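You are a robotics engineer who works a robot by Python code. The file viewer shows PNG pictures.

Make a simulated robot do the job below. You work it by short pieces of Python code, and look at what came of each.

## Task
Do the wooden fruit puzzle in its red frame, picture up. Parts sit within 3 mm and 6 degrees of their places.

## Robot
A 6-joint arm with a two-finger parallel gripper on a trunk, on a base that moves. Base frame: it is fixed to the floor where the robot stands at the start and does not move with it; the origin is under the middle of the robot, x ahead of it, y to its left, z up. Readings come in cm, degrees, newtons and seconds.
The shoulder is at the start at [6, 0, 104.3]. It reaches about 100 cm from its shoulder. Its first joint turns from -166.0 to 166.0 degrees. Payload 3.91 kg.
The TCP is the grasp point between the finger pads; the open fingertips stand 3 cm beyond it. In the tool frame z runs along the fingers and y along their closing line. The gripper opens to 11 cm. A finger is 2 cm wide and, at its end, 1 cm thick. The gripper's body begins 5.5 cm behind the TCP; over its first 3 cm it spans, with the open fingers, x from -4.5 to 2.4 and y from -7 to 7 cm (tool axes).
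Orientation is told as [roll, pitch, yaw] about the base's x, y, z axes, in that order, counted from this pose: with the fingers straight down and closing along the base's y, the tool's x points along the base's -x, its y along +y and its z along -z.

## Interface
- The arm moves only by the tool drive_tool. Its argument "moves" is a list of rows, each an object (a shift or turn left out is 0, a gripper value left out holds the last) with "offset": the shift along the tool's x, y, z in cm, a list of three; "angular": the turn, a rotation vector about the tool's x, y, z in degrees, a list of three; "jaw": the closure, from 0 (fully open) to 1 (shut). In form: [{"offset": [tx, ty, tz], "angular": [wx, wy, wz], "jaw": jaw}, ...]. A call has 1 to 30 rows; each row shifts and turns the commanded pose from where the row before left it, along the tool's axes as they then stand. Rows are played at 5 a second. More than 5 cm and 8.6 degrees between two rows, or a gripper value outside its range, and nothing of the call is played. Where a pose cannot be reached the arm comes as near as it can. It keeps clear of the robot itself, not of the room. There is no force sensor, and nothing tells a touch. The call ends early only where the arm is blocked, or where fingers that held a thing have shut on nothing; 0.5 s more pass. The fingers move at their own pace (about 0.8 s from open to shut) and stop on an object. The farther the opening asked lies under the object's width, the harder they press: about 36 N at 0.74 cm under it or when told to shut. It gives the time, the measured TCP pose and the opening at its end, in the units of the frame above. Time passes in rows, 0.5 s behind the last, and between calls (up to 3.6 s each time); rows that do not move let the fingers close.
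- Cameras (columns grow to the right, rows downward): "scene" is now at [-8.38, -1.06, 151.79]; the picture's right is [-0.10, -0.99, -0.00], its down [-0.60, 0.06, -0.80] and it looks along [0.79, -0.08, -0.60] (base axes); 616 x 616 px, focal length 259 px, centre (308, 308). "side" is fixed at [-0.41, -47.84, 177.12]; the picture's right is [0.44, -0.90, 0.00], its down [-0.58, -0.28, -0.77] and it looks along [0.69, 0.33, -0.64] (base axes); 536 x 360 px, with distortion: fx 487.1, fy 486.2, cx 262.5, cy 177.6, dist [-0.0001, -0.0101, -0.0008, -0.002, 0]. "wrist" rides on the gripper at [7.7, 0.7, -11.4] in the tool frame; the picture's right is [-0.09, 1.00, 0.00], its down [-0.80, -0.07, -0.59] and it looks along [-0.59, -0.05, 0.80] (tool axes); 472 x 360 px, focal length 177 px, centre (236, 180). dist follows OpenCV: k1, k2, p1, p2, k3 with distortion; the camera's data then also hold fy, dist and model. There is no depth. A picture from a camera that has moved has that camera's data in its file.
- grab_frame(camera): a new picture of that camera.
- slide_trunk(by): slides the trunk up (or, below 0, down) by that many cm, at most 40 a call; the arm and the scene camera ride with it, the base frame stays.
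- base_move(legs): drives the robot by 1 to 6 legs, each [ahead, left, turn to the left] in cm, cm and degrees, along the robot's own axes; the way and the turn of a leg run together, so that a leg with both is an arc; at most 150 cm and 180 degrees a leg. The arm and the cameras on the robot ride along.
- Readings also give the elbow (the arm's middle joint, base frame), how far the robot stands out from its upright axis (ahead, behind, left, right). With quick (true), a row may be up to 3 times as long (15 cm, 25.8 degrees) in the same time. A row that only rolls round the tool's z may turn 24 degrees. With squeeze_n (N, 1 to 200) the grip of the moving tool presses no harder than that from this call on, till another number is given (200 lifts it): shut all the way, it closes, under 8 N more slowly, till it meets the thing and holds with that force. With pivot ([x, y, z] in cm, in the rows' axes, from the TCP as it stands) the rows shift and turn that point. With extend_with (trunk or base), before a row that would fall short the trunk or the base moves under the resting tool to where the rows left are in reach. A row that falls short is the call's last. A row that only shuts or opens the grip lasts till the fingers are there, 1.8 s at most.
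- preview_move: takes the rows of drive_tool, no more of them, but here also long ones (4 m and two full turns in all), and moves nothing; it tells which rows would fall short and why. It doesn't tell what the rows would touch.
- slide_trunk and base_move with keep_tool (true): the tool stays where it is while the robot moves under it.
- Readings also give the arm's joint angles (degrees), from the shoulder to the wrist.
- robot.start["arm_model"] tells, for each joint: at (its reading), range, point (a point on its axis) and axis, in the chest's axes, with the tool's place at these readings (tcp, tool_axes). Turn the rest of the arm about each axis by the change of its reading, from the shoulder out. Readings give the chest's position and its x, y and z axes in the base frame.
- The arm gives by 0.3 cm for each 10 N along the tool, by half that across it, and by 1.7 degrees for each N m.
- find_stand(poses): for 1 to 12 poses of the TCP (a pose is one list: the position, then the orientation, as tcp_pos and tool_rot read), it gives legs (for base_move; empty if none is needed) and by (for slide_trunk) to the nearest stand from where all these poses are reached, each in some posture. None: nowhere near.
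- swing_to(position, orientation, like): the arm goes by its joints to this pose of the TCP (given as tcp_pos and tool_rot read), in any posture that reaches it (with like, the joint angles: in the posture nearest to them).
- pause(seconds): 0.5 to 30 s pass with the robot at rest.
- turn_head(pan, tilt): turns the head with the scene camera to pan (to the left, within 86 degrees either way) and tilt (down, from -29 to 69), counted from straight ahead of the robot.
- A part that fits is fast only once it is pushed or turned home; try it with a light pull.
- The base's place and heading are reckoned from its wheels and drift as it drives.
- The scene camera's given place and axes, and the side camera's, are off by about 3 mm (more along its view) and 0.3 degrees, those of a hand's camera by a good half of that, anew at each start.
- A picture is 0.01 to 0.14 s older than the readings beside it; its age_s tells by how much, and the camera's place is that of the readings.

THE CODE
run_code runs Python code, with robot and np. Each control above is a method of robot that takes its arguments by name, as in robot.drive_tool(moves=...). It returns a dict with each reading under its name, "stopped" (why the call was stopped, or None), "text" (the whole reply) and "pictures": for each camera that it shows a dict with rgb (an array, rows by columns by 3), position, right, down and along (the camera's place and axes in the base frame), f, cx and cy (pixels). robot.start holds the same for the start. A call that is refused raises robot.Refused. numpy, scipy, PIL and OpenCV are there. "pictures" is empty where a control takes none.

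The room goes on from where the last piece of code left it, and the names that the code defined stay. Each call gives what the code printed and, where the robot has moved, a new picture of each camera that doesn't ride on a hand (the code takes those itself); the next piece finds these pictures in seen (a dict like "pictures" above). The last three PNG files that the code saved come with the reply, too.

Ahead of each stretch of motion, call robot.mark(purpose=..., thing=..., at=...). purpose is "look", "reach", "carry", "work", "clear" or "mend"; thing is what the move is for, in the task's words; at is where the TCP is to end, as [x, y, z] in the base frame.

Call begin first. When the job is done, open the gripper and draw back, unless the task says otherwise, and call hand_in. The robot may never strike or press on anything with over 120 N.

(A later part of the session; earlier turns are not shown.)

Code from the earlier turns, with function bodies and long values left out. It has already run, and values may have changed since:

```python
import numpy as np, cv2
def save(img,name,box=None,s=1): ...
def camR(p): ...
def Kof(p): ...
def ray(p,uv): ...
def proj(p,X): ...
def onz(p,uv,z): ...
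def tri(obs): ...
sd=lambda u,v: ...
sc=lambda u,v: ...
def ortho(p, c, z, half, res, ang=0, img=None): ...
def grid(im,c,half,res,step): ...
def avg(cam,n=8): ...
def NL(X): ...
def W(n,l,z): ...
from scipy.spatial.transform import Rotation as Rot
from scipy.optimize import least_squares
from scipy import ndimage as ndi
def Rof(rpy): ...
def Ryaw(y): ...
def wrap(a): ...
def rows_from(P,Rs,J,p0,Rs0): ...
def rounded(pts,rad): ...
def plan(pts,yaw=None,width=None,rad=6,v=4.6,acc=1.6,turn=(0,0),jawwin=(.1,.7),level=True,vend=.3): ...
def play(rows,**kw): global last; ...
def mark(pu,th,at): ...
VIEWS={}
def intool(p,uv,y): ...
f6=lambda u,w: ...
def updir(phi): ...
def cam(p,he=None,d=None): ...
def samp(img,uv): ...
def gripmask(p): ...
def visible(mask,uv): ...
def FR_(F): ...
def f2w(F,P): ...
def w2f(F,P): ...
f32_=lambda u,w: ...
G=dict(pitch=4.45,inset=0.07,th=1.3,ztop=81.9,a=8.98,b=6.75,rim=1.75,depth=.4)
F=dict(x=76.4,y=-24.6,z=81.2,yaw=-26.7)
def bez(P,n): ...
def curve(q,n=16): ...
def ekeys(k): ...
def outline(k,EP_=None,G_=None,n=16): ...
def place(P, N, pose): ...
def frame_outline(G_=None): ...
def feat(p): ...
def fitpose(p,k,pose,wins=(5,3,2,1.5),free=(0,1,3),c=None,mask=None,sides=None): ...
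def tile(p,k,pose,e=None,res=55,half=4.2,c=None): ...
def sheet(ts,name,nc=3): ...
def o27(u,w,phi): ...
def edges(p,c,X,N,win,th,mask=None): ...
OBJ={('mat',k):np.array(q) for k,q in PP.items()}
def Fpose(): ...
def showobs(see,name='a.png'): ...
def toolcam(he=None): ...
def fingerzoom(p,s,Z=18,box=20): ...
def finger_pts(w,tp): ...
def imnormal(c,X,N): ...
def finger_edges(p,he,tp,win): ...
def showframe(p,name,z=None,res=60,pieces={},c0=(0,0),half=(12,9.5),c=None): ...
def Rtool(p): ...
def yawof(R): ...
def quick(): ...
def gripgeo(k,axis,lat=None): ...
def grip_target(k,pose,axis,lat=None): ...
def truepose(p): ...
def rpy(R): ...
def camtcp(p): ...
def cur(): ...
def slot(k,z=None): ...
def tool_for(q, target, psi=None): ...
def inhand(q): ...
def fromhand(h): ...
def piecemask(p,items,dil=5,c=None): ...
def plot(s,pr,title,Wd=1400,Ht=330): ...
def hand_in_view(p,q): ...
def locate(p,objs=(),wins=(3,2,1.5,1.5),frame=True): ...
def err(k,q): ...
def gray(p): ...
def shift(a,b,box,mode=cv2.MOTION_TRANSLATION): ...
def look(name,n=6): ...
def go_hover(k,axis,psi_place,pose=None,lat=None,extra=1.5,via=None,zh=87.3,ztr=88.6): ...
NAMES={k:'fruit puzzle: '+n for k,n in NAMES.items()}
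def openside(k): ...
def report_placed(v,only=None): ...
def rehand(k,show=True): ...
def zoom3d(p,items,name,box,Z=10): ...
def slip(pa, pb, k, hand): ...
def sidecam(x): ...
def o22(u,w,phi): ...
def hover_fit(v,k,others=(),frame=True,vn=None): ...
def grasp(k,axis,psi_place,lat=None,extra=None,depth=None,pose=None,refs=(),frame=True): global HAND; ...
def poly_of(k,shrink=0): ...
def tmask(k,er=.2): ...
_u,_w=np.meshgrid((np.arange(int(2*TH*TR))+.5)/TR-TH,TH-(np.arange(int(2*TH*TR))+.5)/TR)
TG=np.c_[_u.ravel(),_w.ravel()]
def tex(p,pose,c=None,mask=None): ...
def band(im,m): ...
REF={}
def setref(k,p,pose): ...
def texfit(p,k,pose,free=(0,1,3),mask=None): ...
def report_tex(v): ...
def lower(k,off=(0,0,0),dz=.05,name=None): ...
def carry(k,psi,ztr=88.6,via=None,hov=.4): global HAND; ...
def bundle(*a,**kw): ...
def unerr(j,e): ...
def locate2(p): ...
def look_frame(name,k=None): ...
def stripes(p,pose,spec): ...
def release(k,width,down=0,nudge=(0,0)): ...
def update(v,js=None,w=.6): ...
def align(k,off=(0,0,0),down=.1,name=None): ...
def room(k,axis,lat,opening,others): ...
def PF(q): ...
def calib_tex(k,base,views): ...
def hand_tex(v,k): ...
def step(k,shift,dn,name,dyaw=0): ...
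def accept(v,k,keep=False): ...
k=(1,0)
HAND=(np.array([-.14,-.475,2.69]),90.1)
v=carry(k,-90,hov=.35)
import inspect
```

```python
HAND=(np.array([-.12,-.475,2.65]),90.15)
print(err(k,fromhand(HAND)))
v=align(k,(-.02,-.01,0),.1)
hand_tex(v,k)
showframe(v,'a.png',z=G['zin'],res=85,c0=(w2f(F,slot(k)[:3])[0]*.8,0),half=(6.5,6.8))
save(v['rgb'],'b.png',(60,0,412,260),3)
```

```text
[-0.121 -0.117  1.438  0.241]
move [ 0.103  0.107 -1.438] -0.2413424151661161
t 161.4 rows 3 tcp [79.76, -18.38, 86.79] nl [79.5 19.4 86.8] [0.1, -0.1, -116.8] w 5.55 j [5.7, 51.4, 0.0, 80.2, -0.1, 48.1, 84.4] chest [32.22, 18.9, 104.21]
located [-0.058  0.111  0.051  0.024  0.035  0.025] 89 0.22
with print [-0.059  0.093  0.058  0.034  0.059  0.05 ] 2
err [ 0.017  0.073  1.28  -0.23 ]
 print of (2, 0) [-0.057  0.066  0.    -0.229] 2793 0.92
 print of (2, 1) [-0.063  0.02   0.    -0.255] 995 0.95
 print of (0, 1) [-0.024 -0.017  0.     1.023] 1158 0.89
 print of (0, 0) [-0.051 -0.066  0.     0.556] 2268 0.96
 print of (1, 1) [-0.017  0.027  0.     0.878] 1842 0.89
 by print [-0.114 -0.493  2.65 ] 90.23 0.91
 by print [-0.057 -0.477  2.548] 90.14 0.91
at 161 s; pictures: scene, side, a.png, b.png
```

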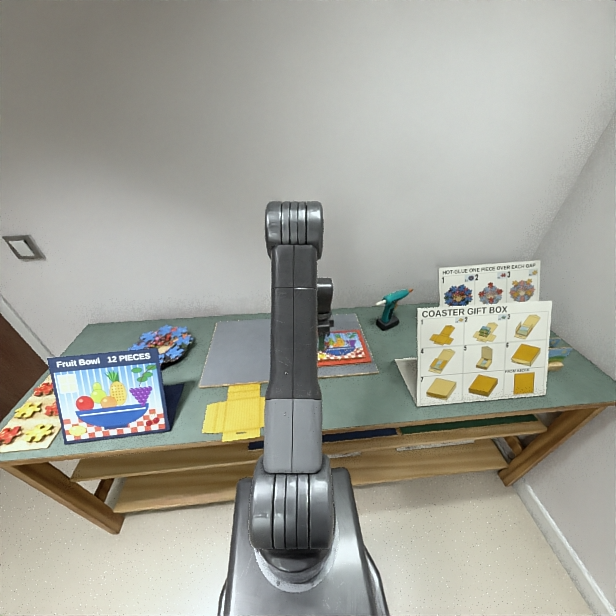

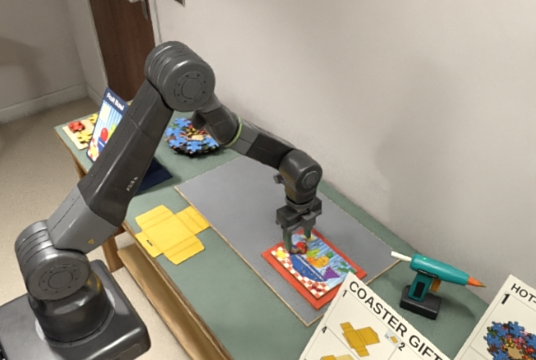

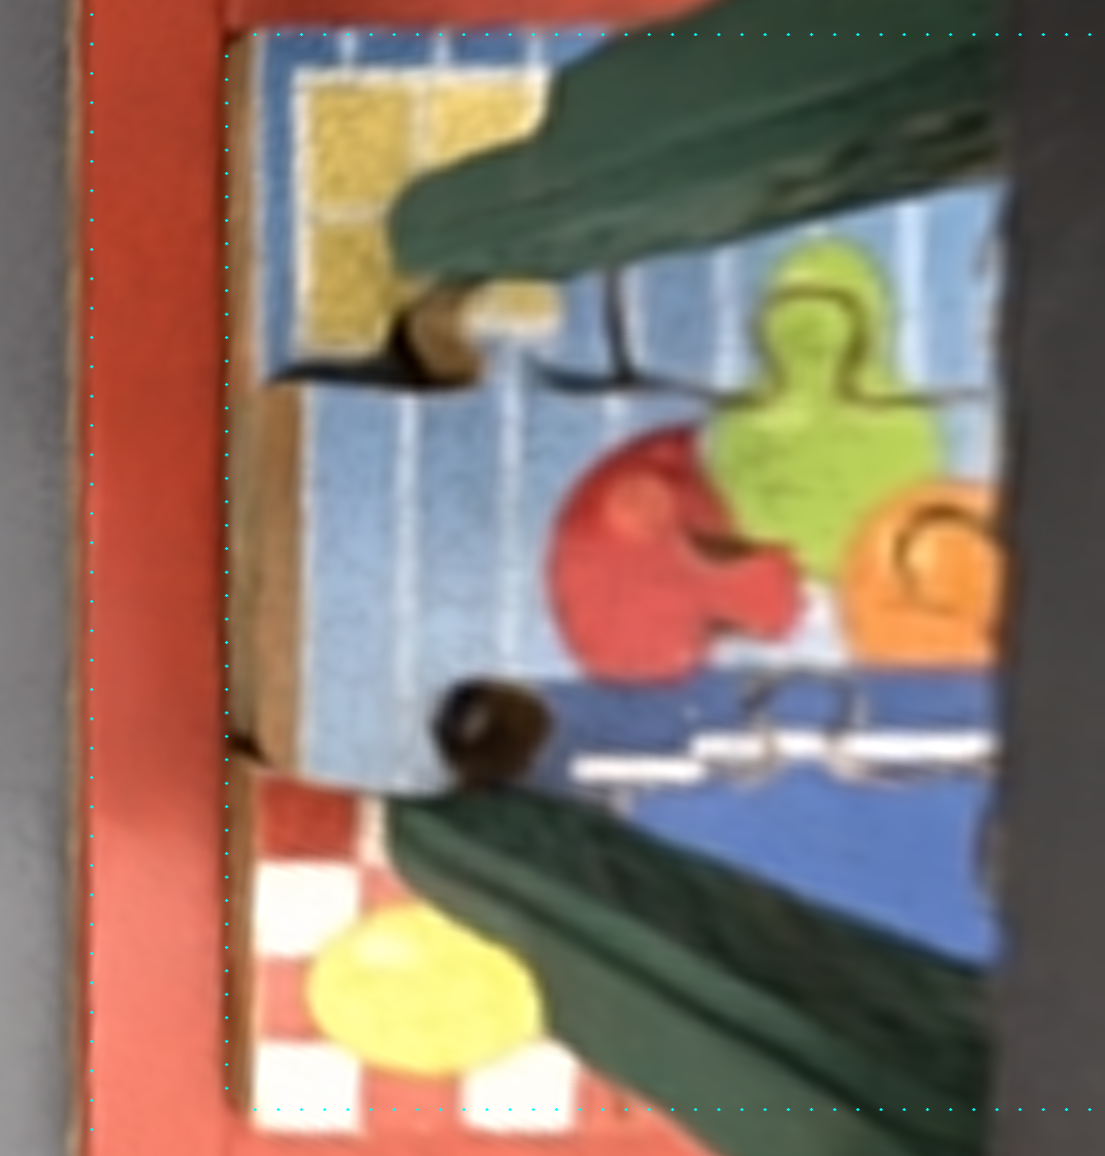

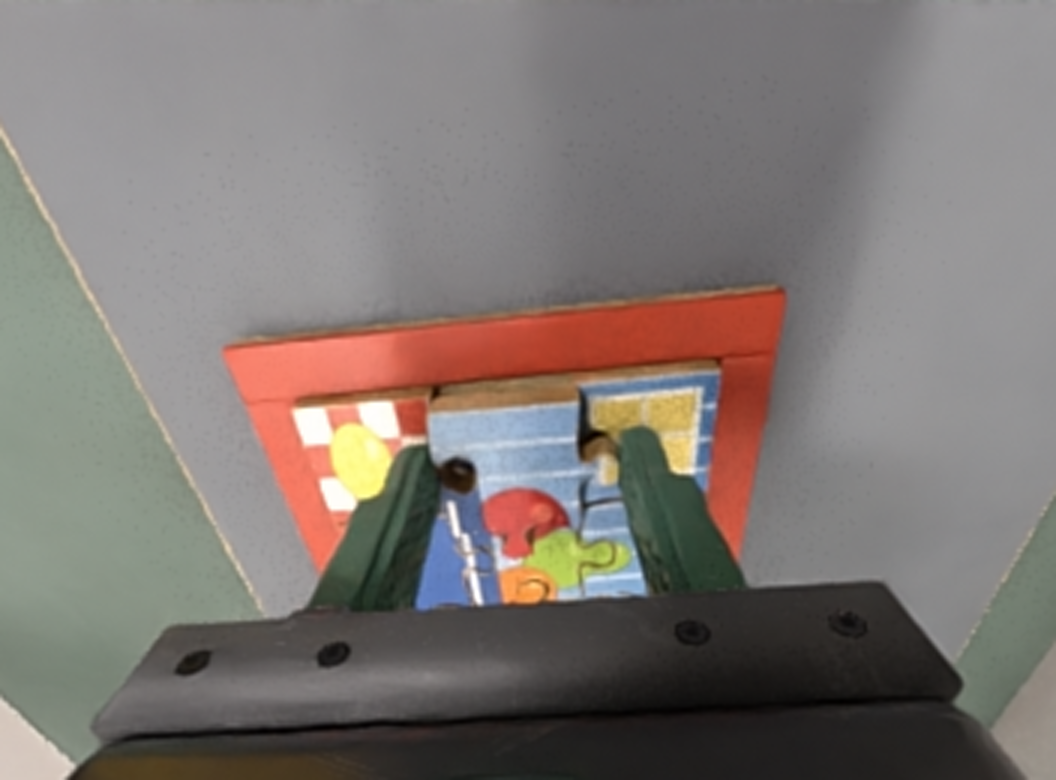

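```python
v=step(k,(-.03,-.04),[.04,.1,.17,.24,.32,.42],'s10',dyaw=.2)
print('tips above tops',cur()[0][2]-3-G['zin'])
hand_tex(v,k)
```

```text
t 162.9 rows 6 tcp [79.69, -18.24, 86.54] nl [79.4 19.5 86.5] [0.2, -0.1, -116.8] w 5.53 j [5.7, 51.6, 0.0, 80.4, -0.1, 47.6, 84.4] chest [32.19, 18.92, 104.22]
located [ 0.118 -0.025  0.081 -0.017 -0.031 -0.009] 88 0.18
with print [ 0.134 -0.033  0.081  0.018  0.036  0.051] 2
moved [-0.026 -0.064 -0.267] slip px [-0.075  0.467  0.029 -0.07   0.356 -0.292] err [-0.012  0.016  1.012 -0.194]
 print of (2, 0) [-0.05   0.058  0.     0.245] 2588 0.91
 print of (2, 1) [ 0.028 -0.009  0.     0.234] 945 0.96
 print of (0, 1) [ 0.024 -0.048  0.     0.503] 998 0.87
 print of (0, 0) [-0.016 -0.082  0.     0.093] 2175 0.93
 print of (1, 1) [-0.017 -0.005  0.     1.237] 1870 0.87
tips above tops 0.6634619460074731
 by print [-0.164 -0.486  2.65 ] 89.33 0.92
 by print [-0.127 -0.475  2.584] 89.28 0.92
at 163 s; pictures: scene, side, a.png
```

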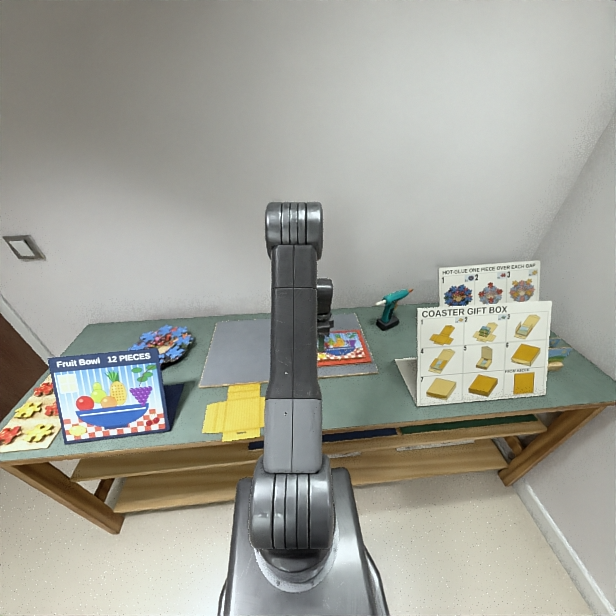

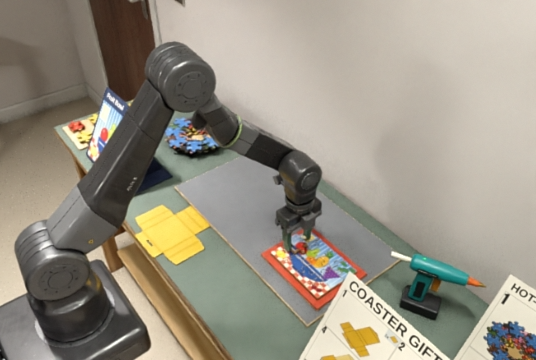

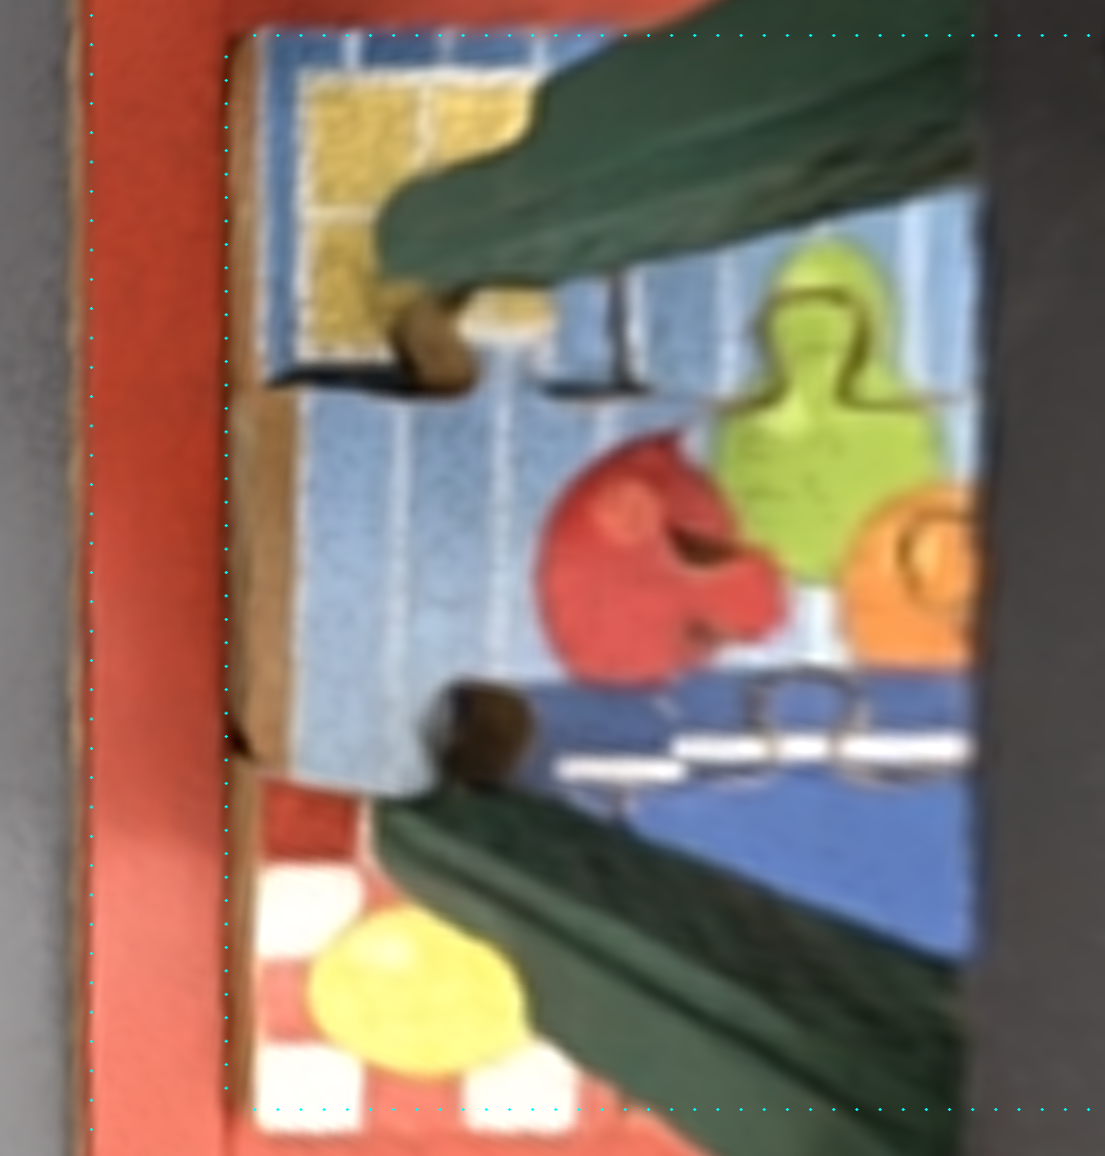

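```python
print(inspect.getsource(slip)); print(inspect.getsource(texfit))
v2=look_frame('s10b',k)
print('slip',slip(VIEWS['a10'],v2,k,HAND),'err',err(k,fromhand(HAND))); report_tex(v2); hand_tex(v2,k)
save(VIEWS['a10']['rgb'],'a.png',(170,110,300,210),8)
save(v2['rgb'],'b.png',(170,110,300,210),8)
```

```text
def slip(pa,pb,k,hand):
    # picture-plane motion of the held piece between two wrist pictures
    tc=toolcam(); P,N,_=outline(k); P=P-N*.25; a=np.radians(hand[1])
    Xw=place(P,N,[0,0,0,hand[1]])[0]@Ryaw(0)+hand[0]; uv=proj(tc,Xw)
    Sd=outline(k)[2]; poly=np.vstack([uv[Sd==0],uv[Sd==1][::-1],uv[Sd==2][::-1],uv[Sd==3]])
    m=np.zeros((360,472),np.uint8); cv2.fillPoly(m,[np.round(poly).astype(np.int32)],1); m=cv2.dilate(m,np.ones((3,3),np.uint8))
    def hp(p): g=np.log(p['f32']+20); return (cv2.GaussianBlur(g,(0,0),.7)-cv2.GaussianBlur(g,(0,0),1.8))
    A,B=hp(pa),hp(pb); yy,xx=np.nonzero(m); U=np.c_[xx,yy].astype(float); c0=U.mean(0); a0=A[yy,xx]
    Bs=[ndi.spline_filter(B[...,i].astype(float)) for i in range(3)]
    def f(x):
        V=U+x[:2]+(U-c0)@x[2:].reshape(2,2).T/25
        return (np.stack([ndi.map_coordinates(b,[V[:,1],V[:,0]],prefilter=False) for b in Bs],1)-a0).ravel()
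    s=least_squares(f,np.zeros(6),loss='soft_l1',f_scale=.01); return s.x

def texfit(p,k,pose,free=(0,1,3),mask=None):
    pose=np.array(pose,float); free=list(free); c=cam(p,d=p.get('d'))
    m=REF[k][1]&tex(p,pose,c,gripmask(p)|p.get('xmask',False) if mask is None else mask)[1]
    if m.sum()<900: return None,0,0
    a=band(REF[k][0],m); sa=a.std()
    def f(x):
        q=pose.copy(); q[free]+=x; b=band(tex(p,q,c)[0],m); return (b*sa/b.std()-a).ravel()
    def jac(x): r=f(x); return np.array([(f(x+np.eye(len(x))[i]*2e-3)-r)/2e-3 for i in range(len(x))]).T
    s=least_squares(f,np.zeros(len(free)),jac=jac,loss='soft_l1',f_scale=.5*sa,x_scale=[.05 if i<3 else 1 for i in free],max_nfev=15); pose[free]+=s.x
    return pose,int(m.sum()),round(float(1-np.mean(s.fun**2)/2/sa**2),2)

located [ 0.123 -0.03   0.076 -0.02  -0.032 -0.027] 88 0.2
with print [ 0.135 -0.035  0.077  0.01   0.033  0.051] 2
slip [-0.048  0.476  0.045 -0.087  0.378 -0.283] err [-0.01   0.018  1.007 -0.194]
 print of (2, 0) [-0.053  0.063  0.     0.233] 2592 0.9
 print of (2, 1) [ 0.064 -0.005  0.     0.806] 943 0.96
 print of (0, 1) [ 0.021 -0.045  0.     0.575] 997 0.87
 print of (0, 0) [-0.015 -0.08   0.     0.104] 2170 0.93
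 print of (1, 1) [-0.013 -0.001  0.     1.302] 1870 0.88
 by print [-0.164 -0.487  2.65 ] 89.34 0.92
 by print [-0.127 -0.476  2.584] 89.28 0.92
at 163 s; pictures: a.png, b.png
```

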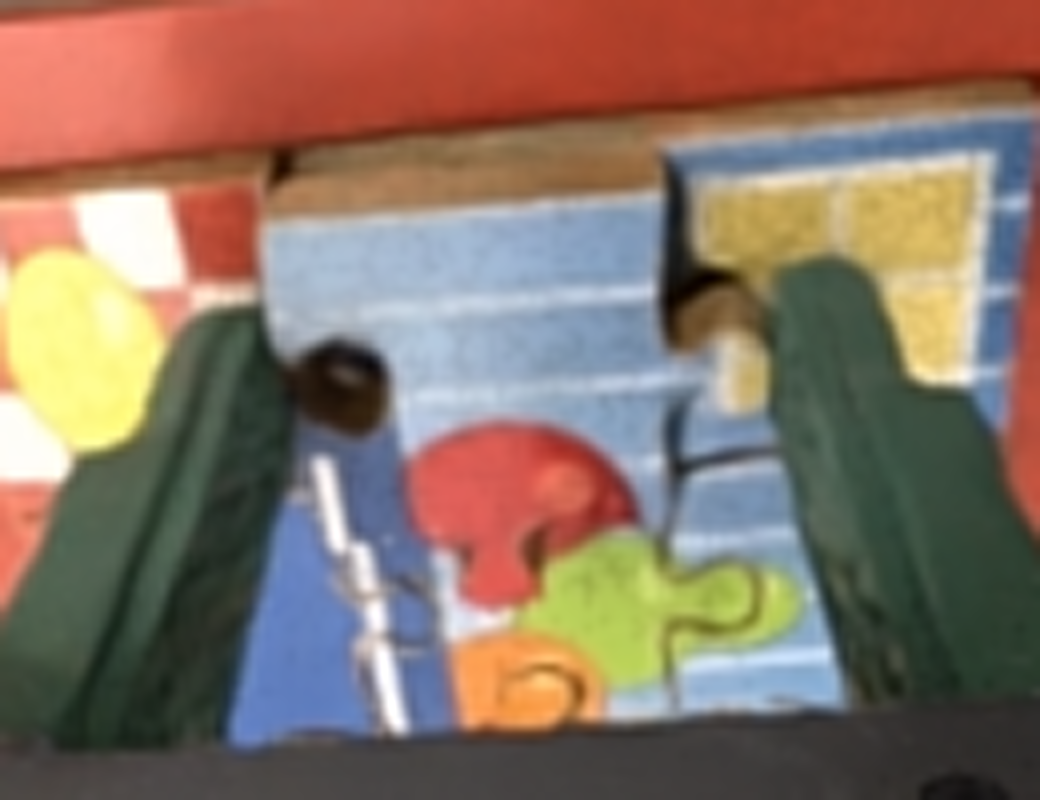

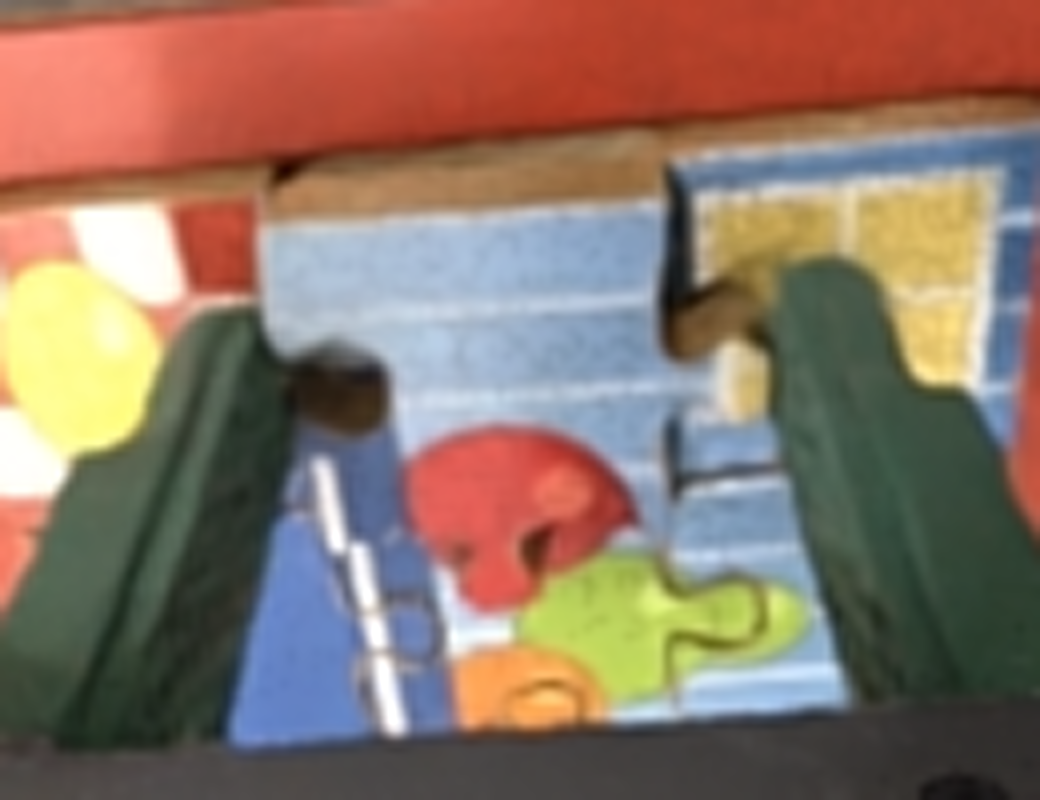

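```python
def fit6(p,k,q0):
    c=cam(p,d=p.get('d')); m=REF[k][1]&tex(p,q0,c,gripmask(p))[1]; a=band(REF[k][0],m); sa=a.std()
    def f(x):
        q=q0.copy(); q[:4]+=x[:4]; X=place(TG,TG,q)[0]; X[:,2]+=np.radians(x[4])*TG[:,0]+np.radians(x[5])*TG[:,1]
        uv=proj(c,X).reshape(*_u.shape,2)
        im=np.stack([ndi.map_coordinates(b,[uv[...,1],uv[...,0]],prefilter=False,mode='nearest') for b in p['sp']],2)
        b=band(im,m); return (b*sa/b.std()-a).ravel()
    out=[]
    for free in ([0,1,2,3,4,5],[2,5],[2,4,5],[0,1,3]):
        def g(y): x=np.zeros(6); x[free]=y; return f(x)
        def jac(x): r=g(x); return np.array([(g(x+np.eye(len(x))[i]*2e-3)-r)/2e-3 for i in range(len(x))]).T
        s=least_squares(g,np.zeros(len(free)),jac=jac,loss='soft_l1',f_scale=.5*sa,x_scale=[.05 if i<3 else 1 for i in free],max_nfev=25)
        print(free,s.x,round(s.cost/sa**2,1))
def heldpose(p):
    t_,R=truepose(p); return np.r_[t_+R@HAND[0],yawof(R)+HAND[1]]
oldref=REF[k]
setref(k,VIEWS['a10'],heldpose(VIEWS['a10']))
for n in ['p10','s10','s10b']:
    print(n,err(k,heldpose(VIEWS[n]))); fit6(VIEWS[n],k,heldpose(VIEWS[n]))
REF[k]=oldref
nb={j:OBJ[('in',j)] for j in [(0,0),(2,0),(1,1)]}
showframe(VIEWS['r00'],'a.png',z=G['zin'],res=110,c0=(-6,0),half=(4.5,4.8),pieces={(0,0):OBJ[('in',(0,0))],(2,0):OBJ[('in',(2,0))]})
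showframe(VIEWS['r12'],'b.png',z=G['zin'],res=110,c0=(-6,0),half=(4.5,4.8),pieces=nb)
tx=report_tex(v2)
showframe(v2,'c.png',z=G['zin'],res=110,c0=(-6,0),half=(4.5,4.8),pieces={**{j:tx[j] for j in nb},k:heldpose(v2)})
```

```text
p10 [-0.121 -0.117  1.438  0.241]
[0, 1, 2, 3, 4, 5] [ 0.004  0.004  0.011 -0.04  -0.12   0.093] 37.2
[2, 5] [0.001 0.122] 37.6
[2, 4, 5] [ 0.002 -0.068  0.115] 37.5
[0, 1, 3] [ 0.001 -0.001 -0.079] 37.5
s10 [-0.012  0.016  1.012 -0.194]
[0, 1, 2, 3, 4, 5] [-0.023 -0.021  0.032 -0.21  -0.971  1.239] 219.4
[2, 5] [0.078 1.736] 260.0
[2, 4, 5] [ 0.086 -0.754  1.666] 252.5
[0, 1, 3] [-0.017 -0.043 -0.793] 240.4
s10b [-0.01   0.018  1.007 -0.194]
[0, 1, 2, 3, 4, 5] [-0.023 -0.021  0.031 -0.201 -0.938  1.224] 211.3
[2, 5] [0.079 1.715] 252.5
[2, 4, 5] [ 0.087 -0.722  1.648] 245.5
[0, 1, 3] [-0.018 -0.043 -0.778] 231.6
 print of (2, 0) [-0.053  0.063  0.     0.233] 2592 0.9
 print of (2, 1) [ 0.064 -0.005  0.     0.806] 943 0.96
 print of (0, 1) [ 0.021 -0.045  0.     0.575] 997 0.87
 print of (0, 0) [-0.015 -0.08   0.     0.104] 2170 0.93
 print of (1, 1) [-0.013 -0.001  0.     1.302] 1870 0.88
at 163 s; pictures: a.png, b.png, c.png
```

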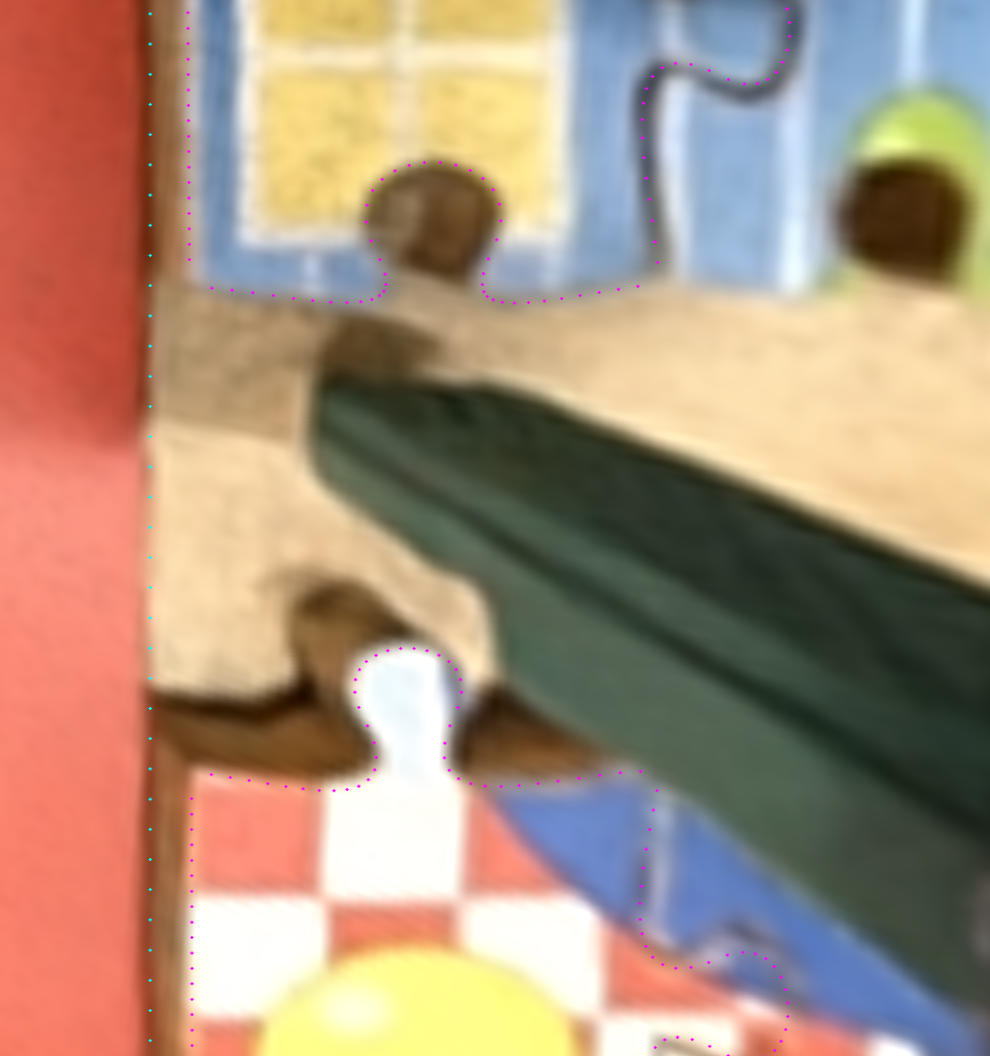

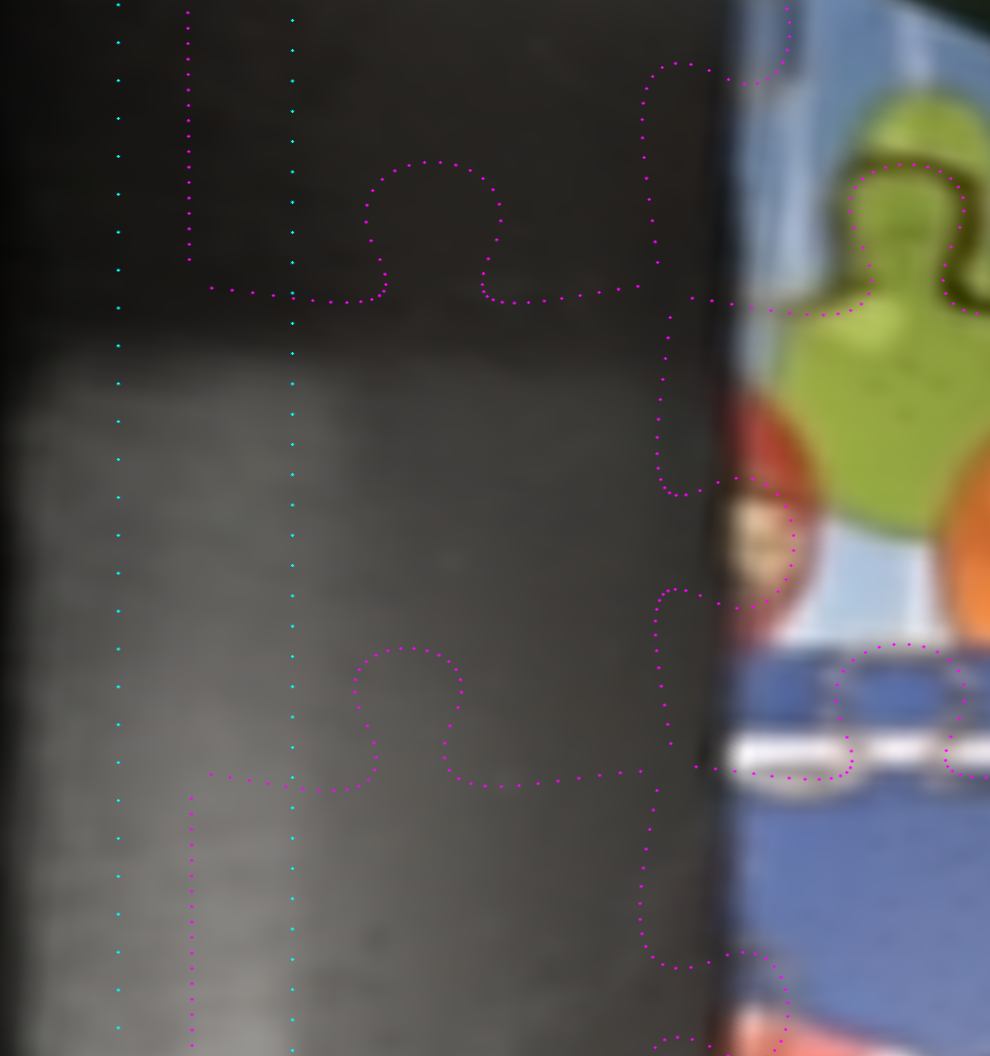

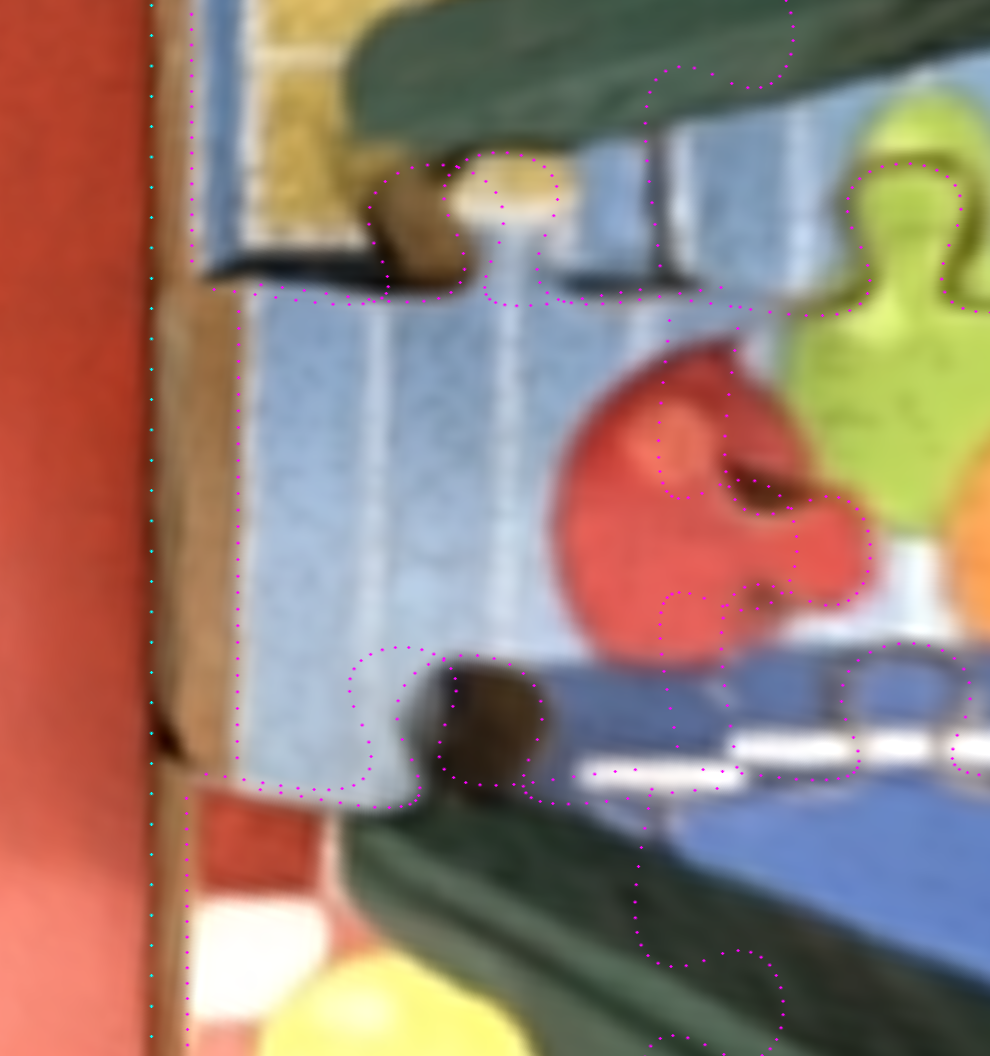

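```python
p0,R,y0=cur(); Fm=FR_(F)
offs=[(-.01,-.04,.04),(-.02,-.08,.04),(-.02,-.085,0),(-.02,-.08,-.07),(-.02,-.075,-.15)]
play(rows_from([p0+Fm@np.array(o) for o in offs],[R]*len(offs),[None]*len(offs),p0,R))
v=look_frame('t10',k); print('moved',Fm.T@(cur()[0]-p0),'slip px',slip(VIEWS['a10'],v,k,HAND),'err',err(k,fromhand(HAND))); v['tex']=report_tex(v)
def tiltcheck(v):
    o=REF[k]; setref(k,VIEWS['a10'],heldpose(VIEWS['a10'])); fit6(v,k,heldpose(v)); REF[k]=o
tiltcheck(v)
print('tips above tops',cur()[0][2]-3-G['zin'])
save(v['rgb'],'b.png',(170,110,300,210),8)
```

```text
t 164.1 rows 5 tcp [79.58, -18.29, 86.3] nl [79.3 19.4 86.3] [0.2, -0.1, -116.8] w 5.52 j [5.7, 51.7, 0.0, 80.6, -0.2, 47.4, 84.4] chest [32.19, 18.92, 104.22]
located [-0.042 -0.026 -0.072 -0.009  0.003 -0.018] 89 0.15
with print [-0.021 -0.032 -0.074  0.035  0.089  0.062] 2
moved [-0.006 -0.049 -0.084] slip px [ 0.048  1.037  0.092 -0.197  0.555 -1.016] err [-0.013 -0.032  0.924 -0.155]
 print of (2, 0) [-0.087  0.032  0.     0.701] 2506 0.91
 print of (2, 1) [0.035 0.013 0.    0.889] 969 0.96
 print of (0, 1) [ 0.058  0.012  0.    -0.495] 924 0.83
 print of (0, 0) [ 0.006 -0.083  0.    -1.057] 2166 0.94
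 print of (1, 1) [-0.038 -0.011  0.     1.42 ] 1887 0.89
[0, 1, 2, 3, 4, 5] [-0.024 -0.031  0.115 -0.406 -3.973  1.988] 476.5
[2, 5] [0.135 2.935] 668.1
[2, 4, 5] [ 0.183 -3.819  2.773] 508.8
[0, 1, 3] [-0.023 -0.085 -1.368] 623.0
tips above tops 0.5752369179068779
at 164 s; pictures: scene, side, b.png
```

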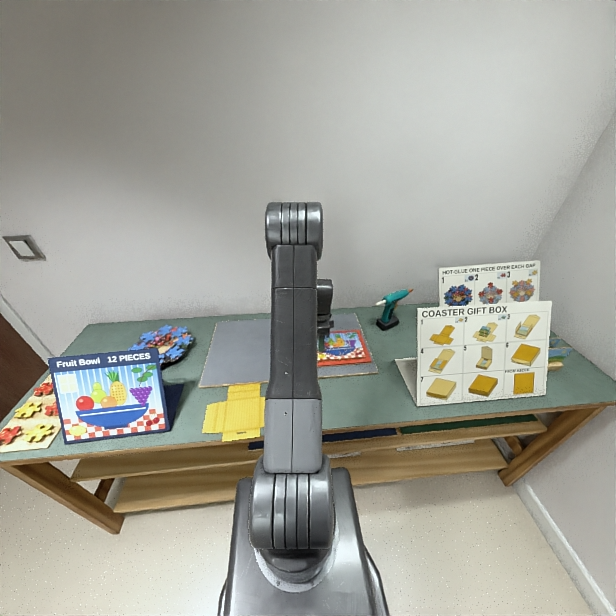

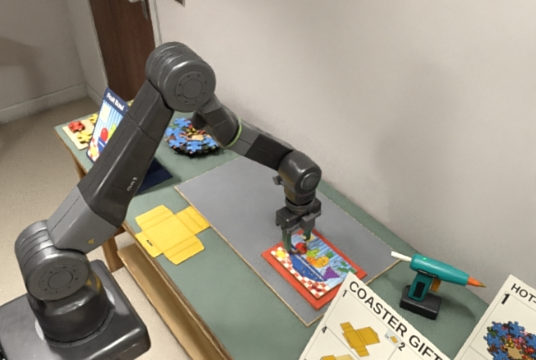

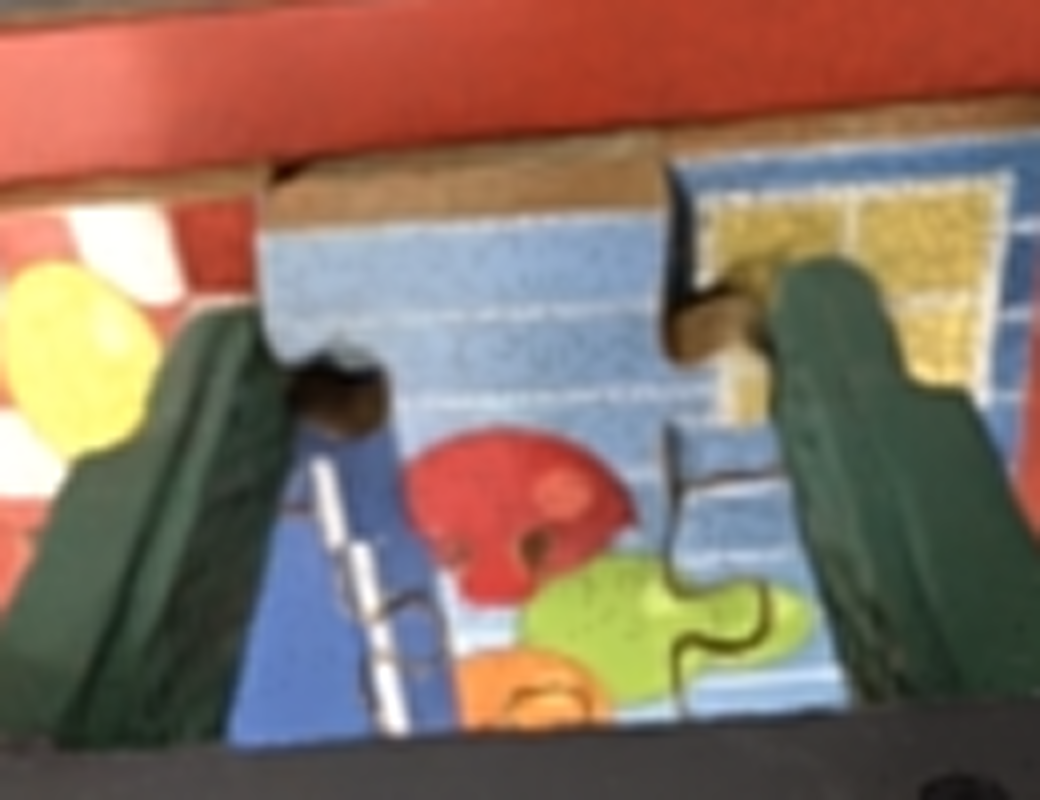

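```python
p0,R,y0=cur(); mark('mend',NAMES[k],np.r_[p0[:2],86.05])
offs=[(0,0,.15),(0,-.01,.28),(0,-.05,.3)]
play(rows_from([p0+Fm@np.array(o) for o in offs],[R]*len(offs),[None]*len(offs),p0,R))
v=look_frame('u10',k); print('moved',Fm.T@(cur()[0]-p0),'slip px',slip(VIEWS['a10'],v,k,HAND),slip(VIEWS['t10'],v,k,HAND),'err',err(k,fromhand(HAND))); v['tex']=report_tex(v)
tiltcheck(v)
print('tips above tops',cur()[0][2]-3-G['zin'])
save(v['rgb'],'b.png',(170,110,300,210),8)
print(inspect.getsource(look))
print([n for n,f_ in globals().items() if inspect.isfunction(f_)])
```

```text
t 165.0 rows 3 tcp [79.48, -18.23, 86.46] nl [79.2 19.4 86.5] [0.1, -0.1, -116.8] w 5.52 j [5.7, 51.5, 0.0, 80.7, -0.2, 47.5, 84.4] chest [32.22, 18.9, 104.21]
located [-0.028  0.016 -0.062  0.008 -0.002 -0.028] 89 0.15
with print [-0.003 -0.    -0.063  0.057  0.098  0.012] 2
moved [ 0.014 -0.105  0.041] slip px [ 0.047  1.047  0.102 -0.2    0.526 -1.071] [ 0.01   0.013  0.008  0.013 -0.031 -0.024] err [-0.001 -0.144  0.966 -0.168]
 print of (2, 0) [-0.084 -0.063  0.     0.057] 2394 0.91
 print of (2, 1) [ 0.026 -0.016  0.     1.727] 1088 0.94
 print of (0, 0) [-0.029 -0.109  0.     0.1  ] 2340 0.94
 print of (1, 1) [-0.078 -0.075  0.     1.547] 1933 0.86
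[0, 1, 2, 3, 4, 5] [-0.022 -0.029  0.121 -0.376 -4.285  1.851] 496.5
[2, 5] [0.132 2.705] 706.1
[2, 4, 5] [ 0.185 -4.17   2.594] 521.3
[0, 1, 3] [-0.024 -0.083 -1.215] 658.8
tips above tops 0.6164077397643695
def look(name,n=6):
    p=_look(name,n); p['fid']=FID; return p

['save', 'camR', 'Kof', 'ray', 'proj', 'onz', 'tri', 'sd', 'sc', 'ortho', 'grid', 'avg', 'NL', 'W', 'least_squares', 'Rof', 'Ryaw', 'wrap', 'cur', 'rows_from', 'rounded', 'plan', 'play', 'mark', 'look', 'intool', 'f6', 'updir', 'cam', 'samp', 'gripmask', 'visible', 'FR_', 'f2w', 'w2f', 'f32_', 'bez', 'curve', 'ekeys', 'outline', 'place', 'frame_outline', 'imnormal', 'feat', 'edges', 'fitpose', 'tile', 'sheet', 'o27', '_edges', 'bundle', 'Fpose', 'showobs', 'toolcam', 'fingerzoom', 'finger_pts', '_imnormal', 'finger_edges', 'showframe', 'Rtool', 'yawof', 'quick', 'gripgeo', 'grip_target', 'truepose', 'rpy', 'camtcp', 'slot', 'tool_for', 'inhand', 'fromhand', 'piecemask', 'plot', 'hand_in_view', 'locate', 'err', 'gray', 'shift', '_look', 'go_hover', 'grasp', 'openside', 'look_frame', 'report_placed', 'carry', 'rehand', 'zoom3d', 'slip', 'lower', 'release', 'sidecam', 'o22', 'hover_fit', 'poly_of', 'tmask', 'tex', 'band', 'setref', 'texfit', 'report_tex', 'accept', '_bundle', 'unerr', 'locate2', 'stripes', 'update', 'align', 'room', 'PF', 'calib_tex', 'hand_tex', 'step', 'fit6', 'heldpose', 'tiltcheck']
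at 165 s; pictures: scene, side, b.png
```

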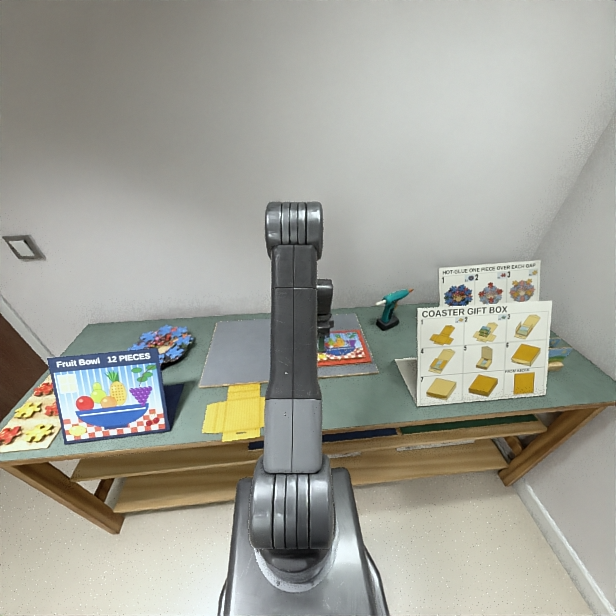

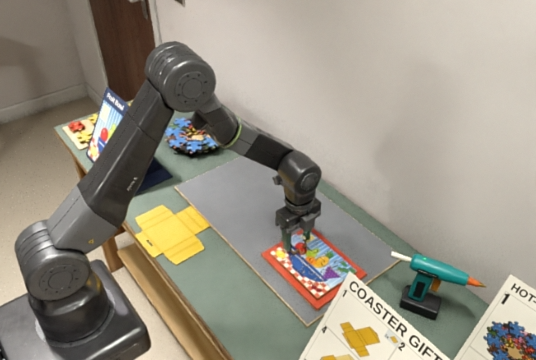

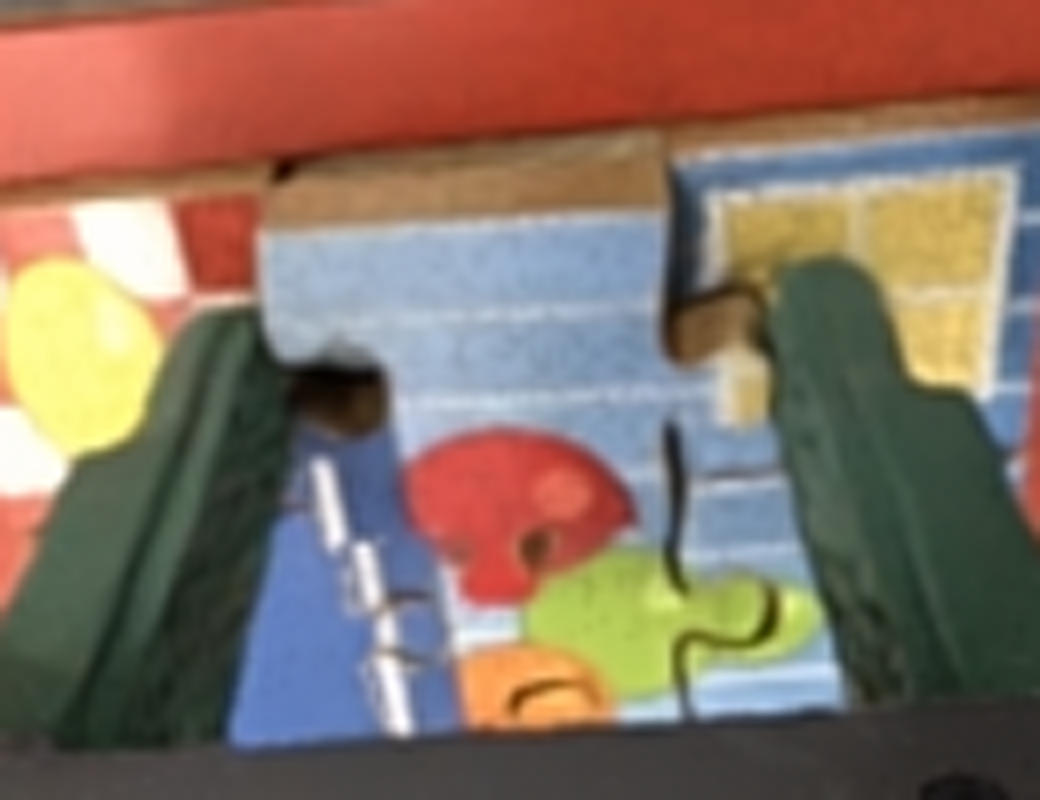

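```python
p0,R,y0=cur()
offs=[(0,0,-.07),(0,0,-.14),(0,0,-.22)]
play(rows_from([p0+Fm@np.array(o) for o in offs],[R]*len(offs),[None]*len(offs),p0,R))
v=look_frame('w10',k); print('moved',Fm.T@(cur()[0]-p0),'slip px',slip(VIEWS['u10'],v,k,HAND),'err',err(k,fromhand(HAND))); v['tex']=report_tex(v)
tiltcheck(v)
print('tips above tops',cur()[0][2]-3-G['zin'])
save(v['rgb'],'b.png',(170,110,300,210),8)
```

```text
t 166.0 rows 3 tcp [79.44, -18.24, 86.29] nl [79.2 19.4 86.3] [0.1, -0.2, -116.8] w 5.52 j [5.6, 51.7, 0.0, 80.8, -0.2, 47.2, 84.5] chest [32.21, 18.88, 104.22]
located [-0.107 -0.096 -0.038 -0.009  0.02   0.018] 85 0.19
with print [-0.088 -0.119 -0.039  0.04   0.116  0.036] 2
moved [-0.029  0.011 -0.196] slip px [ 0.003  0.002 -0.014 -0.014 -0.002  0.004] err [-0.025 -0.135  0.77  -0.16 ]
 print of (2, 0) [-0.093 -0.067  0.    -0.089] 2312 0.91
 print of (2, 1) [ 0.087 -0.007  0.     1.969] 1026 0.95
 print of (0, 0) [-0.042 -0.117  0.     0.071] 2177 0.94
 print of (1, 1) [-0.072 -0.079  0.     2.198] 1913 0.87
[0, 1, 2, 3, 4, 5] [-0.024 -0.04   0.101 -0.583 -4.101  1.492] 490.6
[2, 5] [0.133 2.733] 698.3
[2, 4, 5] [ 0.184 -4.056  2.583] 523.7
[0, 1, 3] [-0.023 -0.084 -1.292] 641.3
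tips above tops 0.4201750630132892
at 166 s; pictures: scene, side, b.png
```

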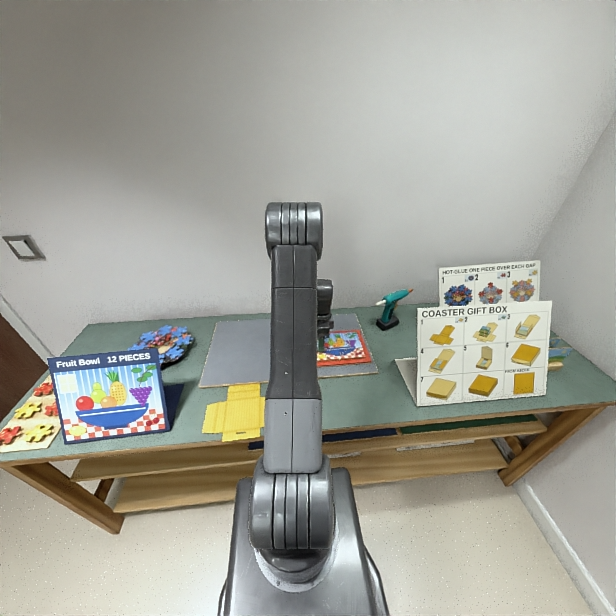

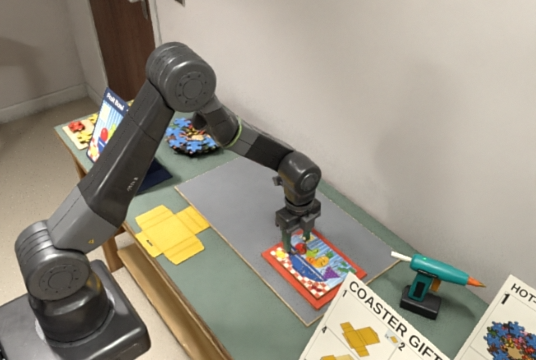

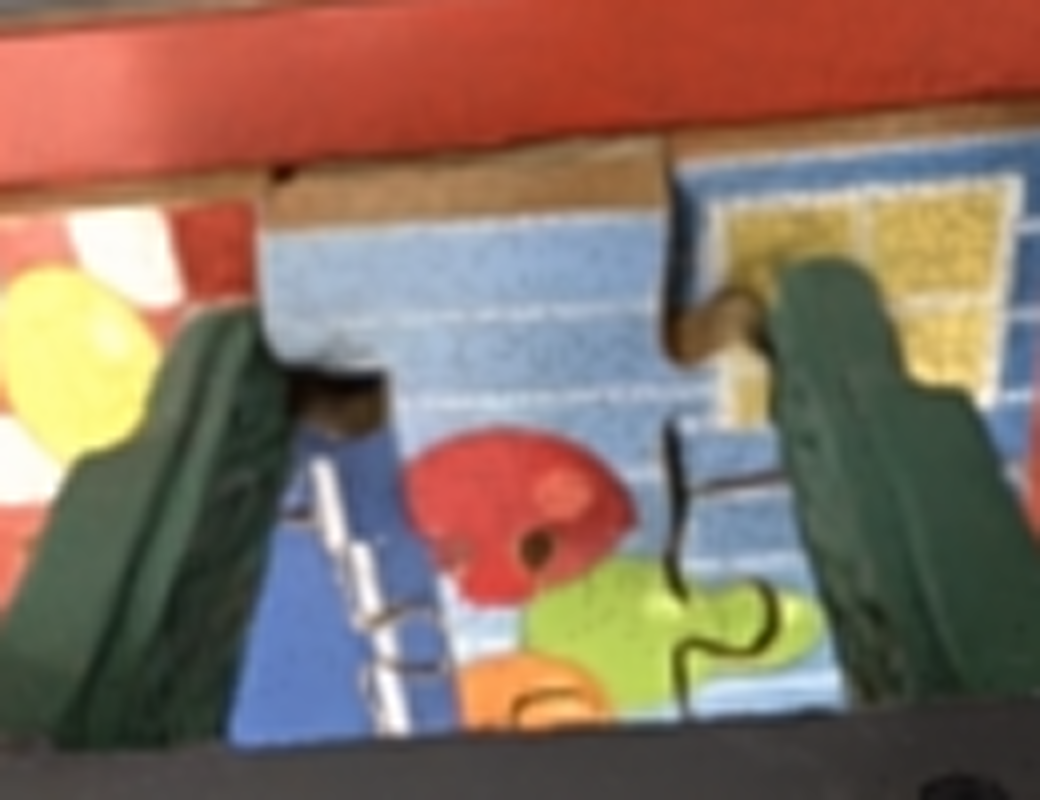

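```python
p0,R,y0=cur(); piv=fromhand(HAND)[:3].copy(); piv[2]=G['zin']-.15
P_=[];R_=[]
for f_ in (.25,.5,.75,1):
    D=Rot.from_rotvec(Fm@np.array([-.7,-3,.3])*f_,degrees=True).as_matrix()
    P_.append(piv+D@(p0-piv)+Fm@np.array([.04,.08,-.17])*f_); R_.append(D@R)
mark('carry',NAMES[k],P_[-1])
play(rows_from(P_,R_,[None]*4,p0,R))
v=look_frame('x10',k); print('miss',Fm.T@(cur()[0]-P_[-1]),'slip px',slip(VIEWS['w10'],v,k,HAND),'err',err(k,fromhand(HAND))); v['tex']=report_tex(v)
tiltcheck(v)
p1,R1,_=cur()
print('tips above tops',[round((p1+R1@np.array([a,b,3]))[2]-G['zin'],2) for a in(-.9,.9) for b in(-4.4,4.4)])
save(v['rgb'],'b.png',(170,110,300,210),8)
```

```text
t 167.2 rows 4 tcp [79.86, -18.19, 86.04] nl [79.5 19.6 86. ] [-0.8, -3.1, -116.3] w 5.52 j [4.3, 52.2, 0.0, 80.9, -4.3, 47.4, 88.1] chest [32.22, 18.91, 104.21]
located [ 0.035 -0.032 -0.003 -0.021 -0.007  0.007] 87 0.11
with print [ 0.048 -0.063 -0.009  0.008  0.084  0.036] 2
miss [0.013 0.066 0.021] slip px [ 0.053  0.02  -0.061 -0.161  0.046  0.045] err [-0.022  0.01   0.622  0.355]
 print of (2, 0) [-0.022 -0.041  0.     0.348] 2560 0.9
 print of (2, 1) [-0.075 -0.036  0.    -1.673] 946 0.94
 print of (0, 1) [ 0.002 -0.045  0.     1.171] 994 0.8
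 print of (0, 0) [-0.047 -0.054  0.    -0.197] 1879 0.94
 print of (1, 1) [-0.074 -0.058  0.     1.164] 2138 0.87
[0, 1, 2, 3, 4, 5] [-0.036 -0.046  0.074 -0.31  -0.028  1.252] 771.6
[2, 5] [0.163 1.941] 794.6
[2, 4, 5] [ 0.164 -0.073  1.934] 794.5
[0, 1, 3] [-0.054 -0.093 -0.937] 780.1
tips above tops [np.float64(0.38), np.float64(0.24), np.float64(0.28), np.float64(0.14)]
at 167 s; pictures: scene, side, b.png
```

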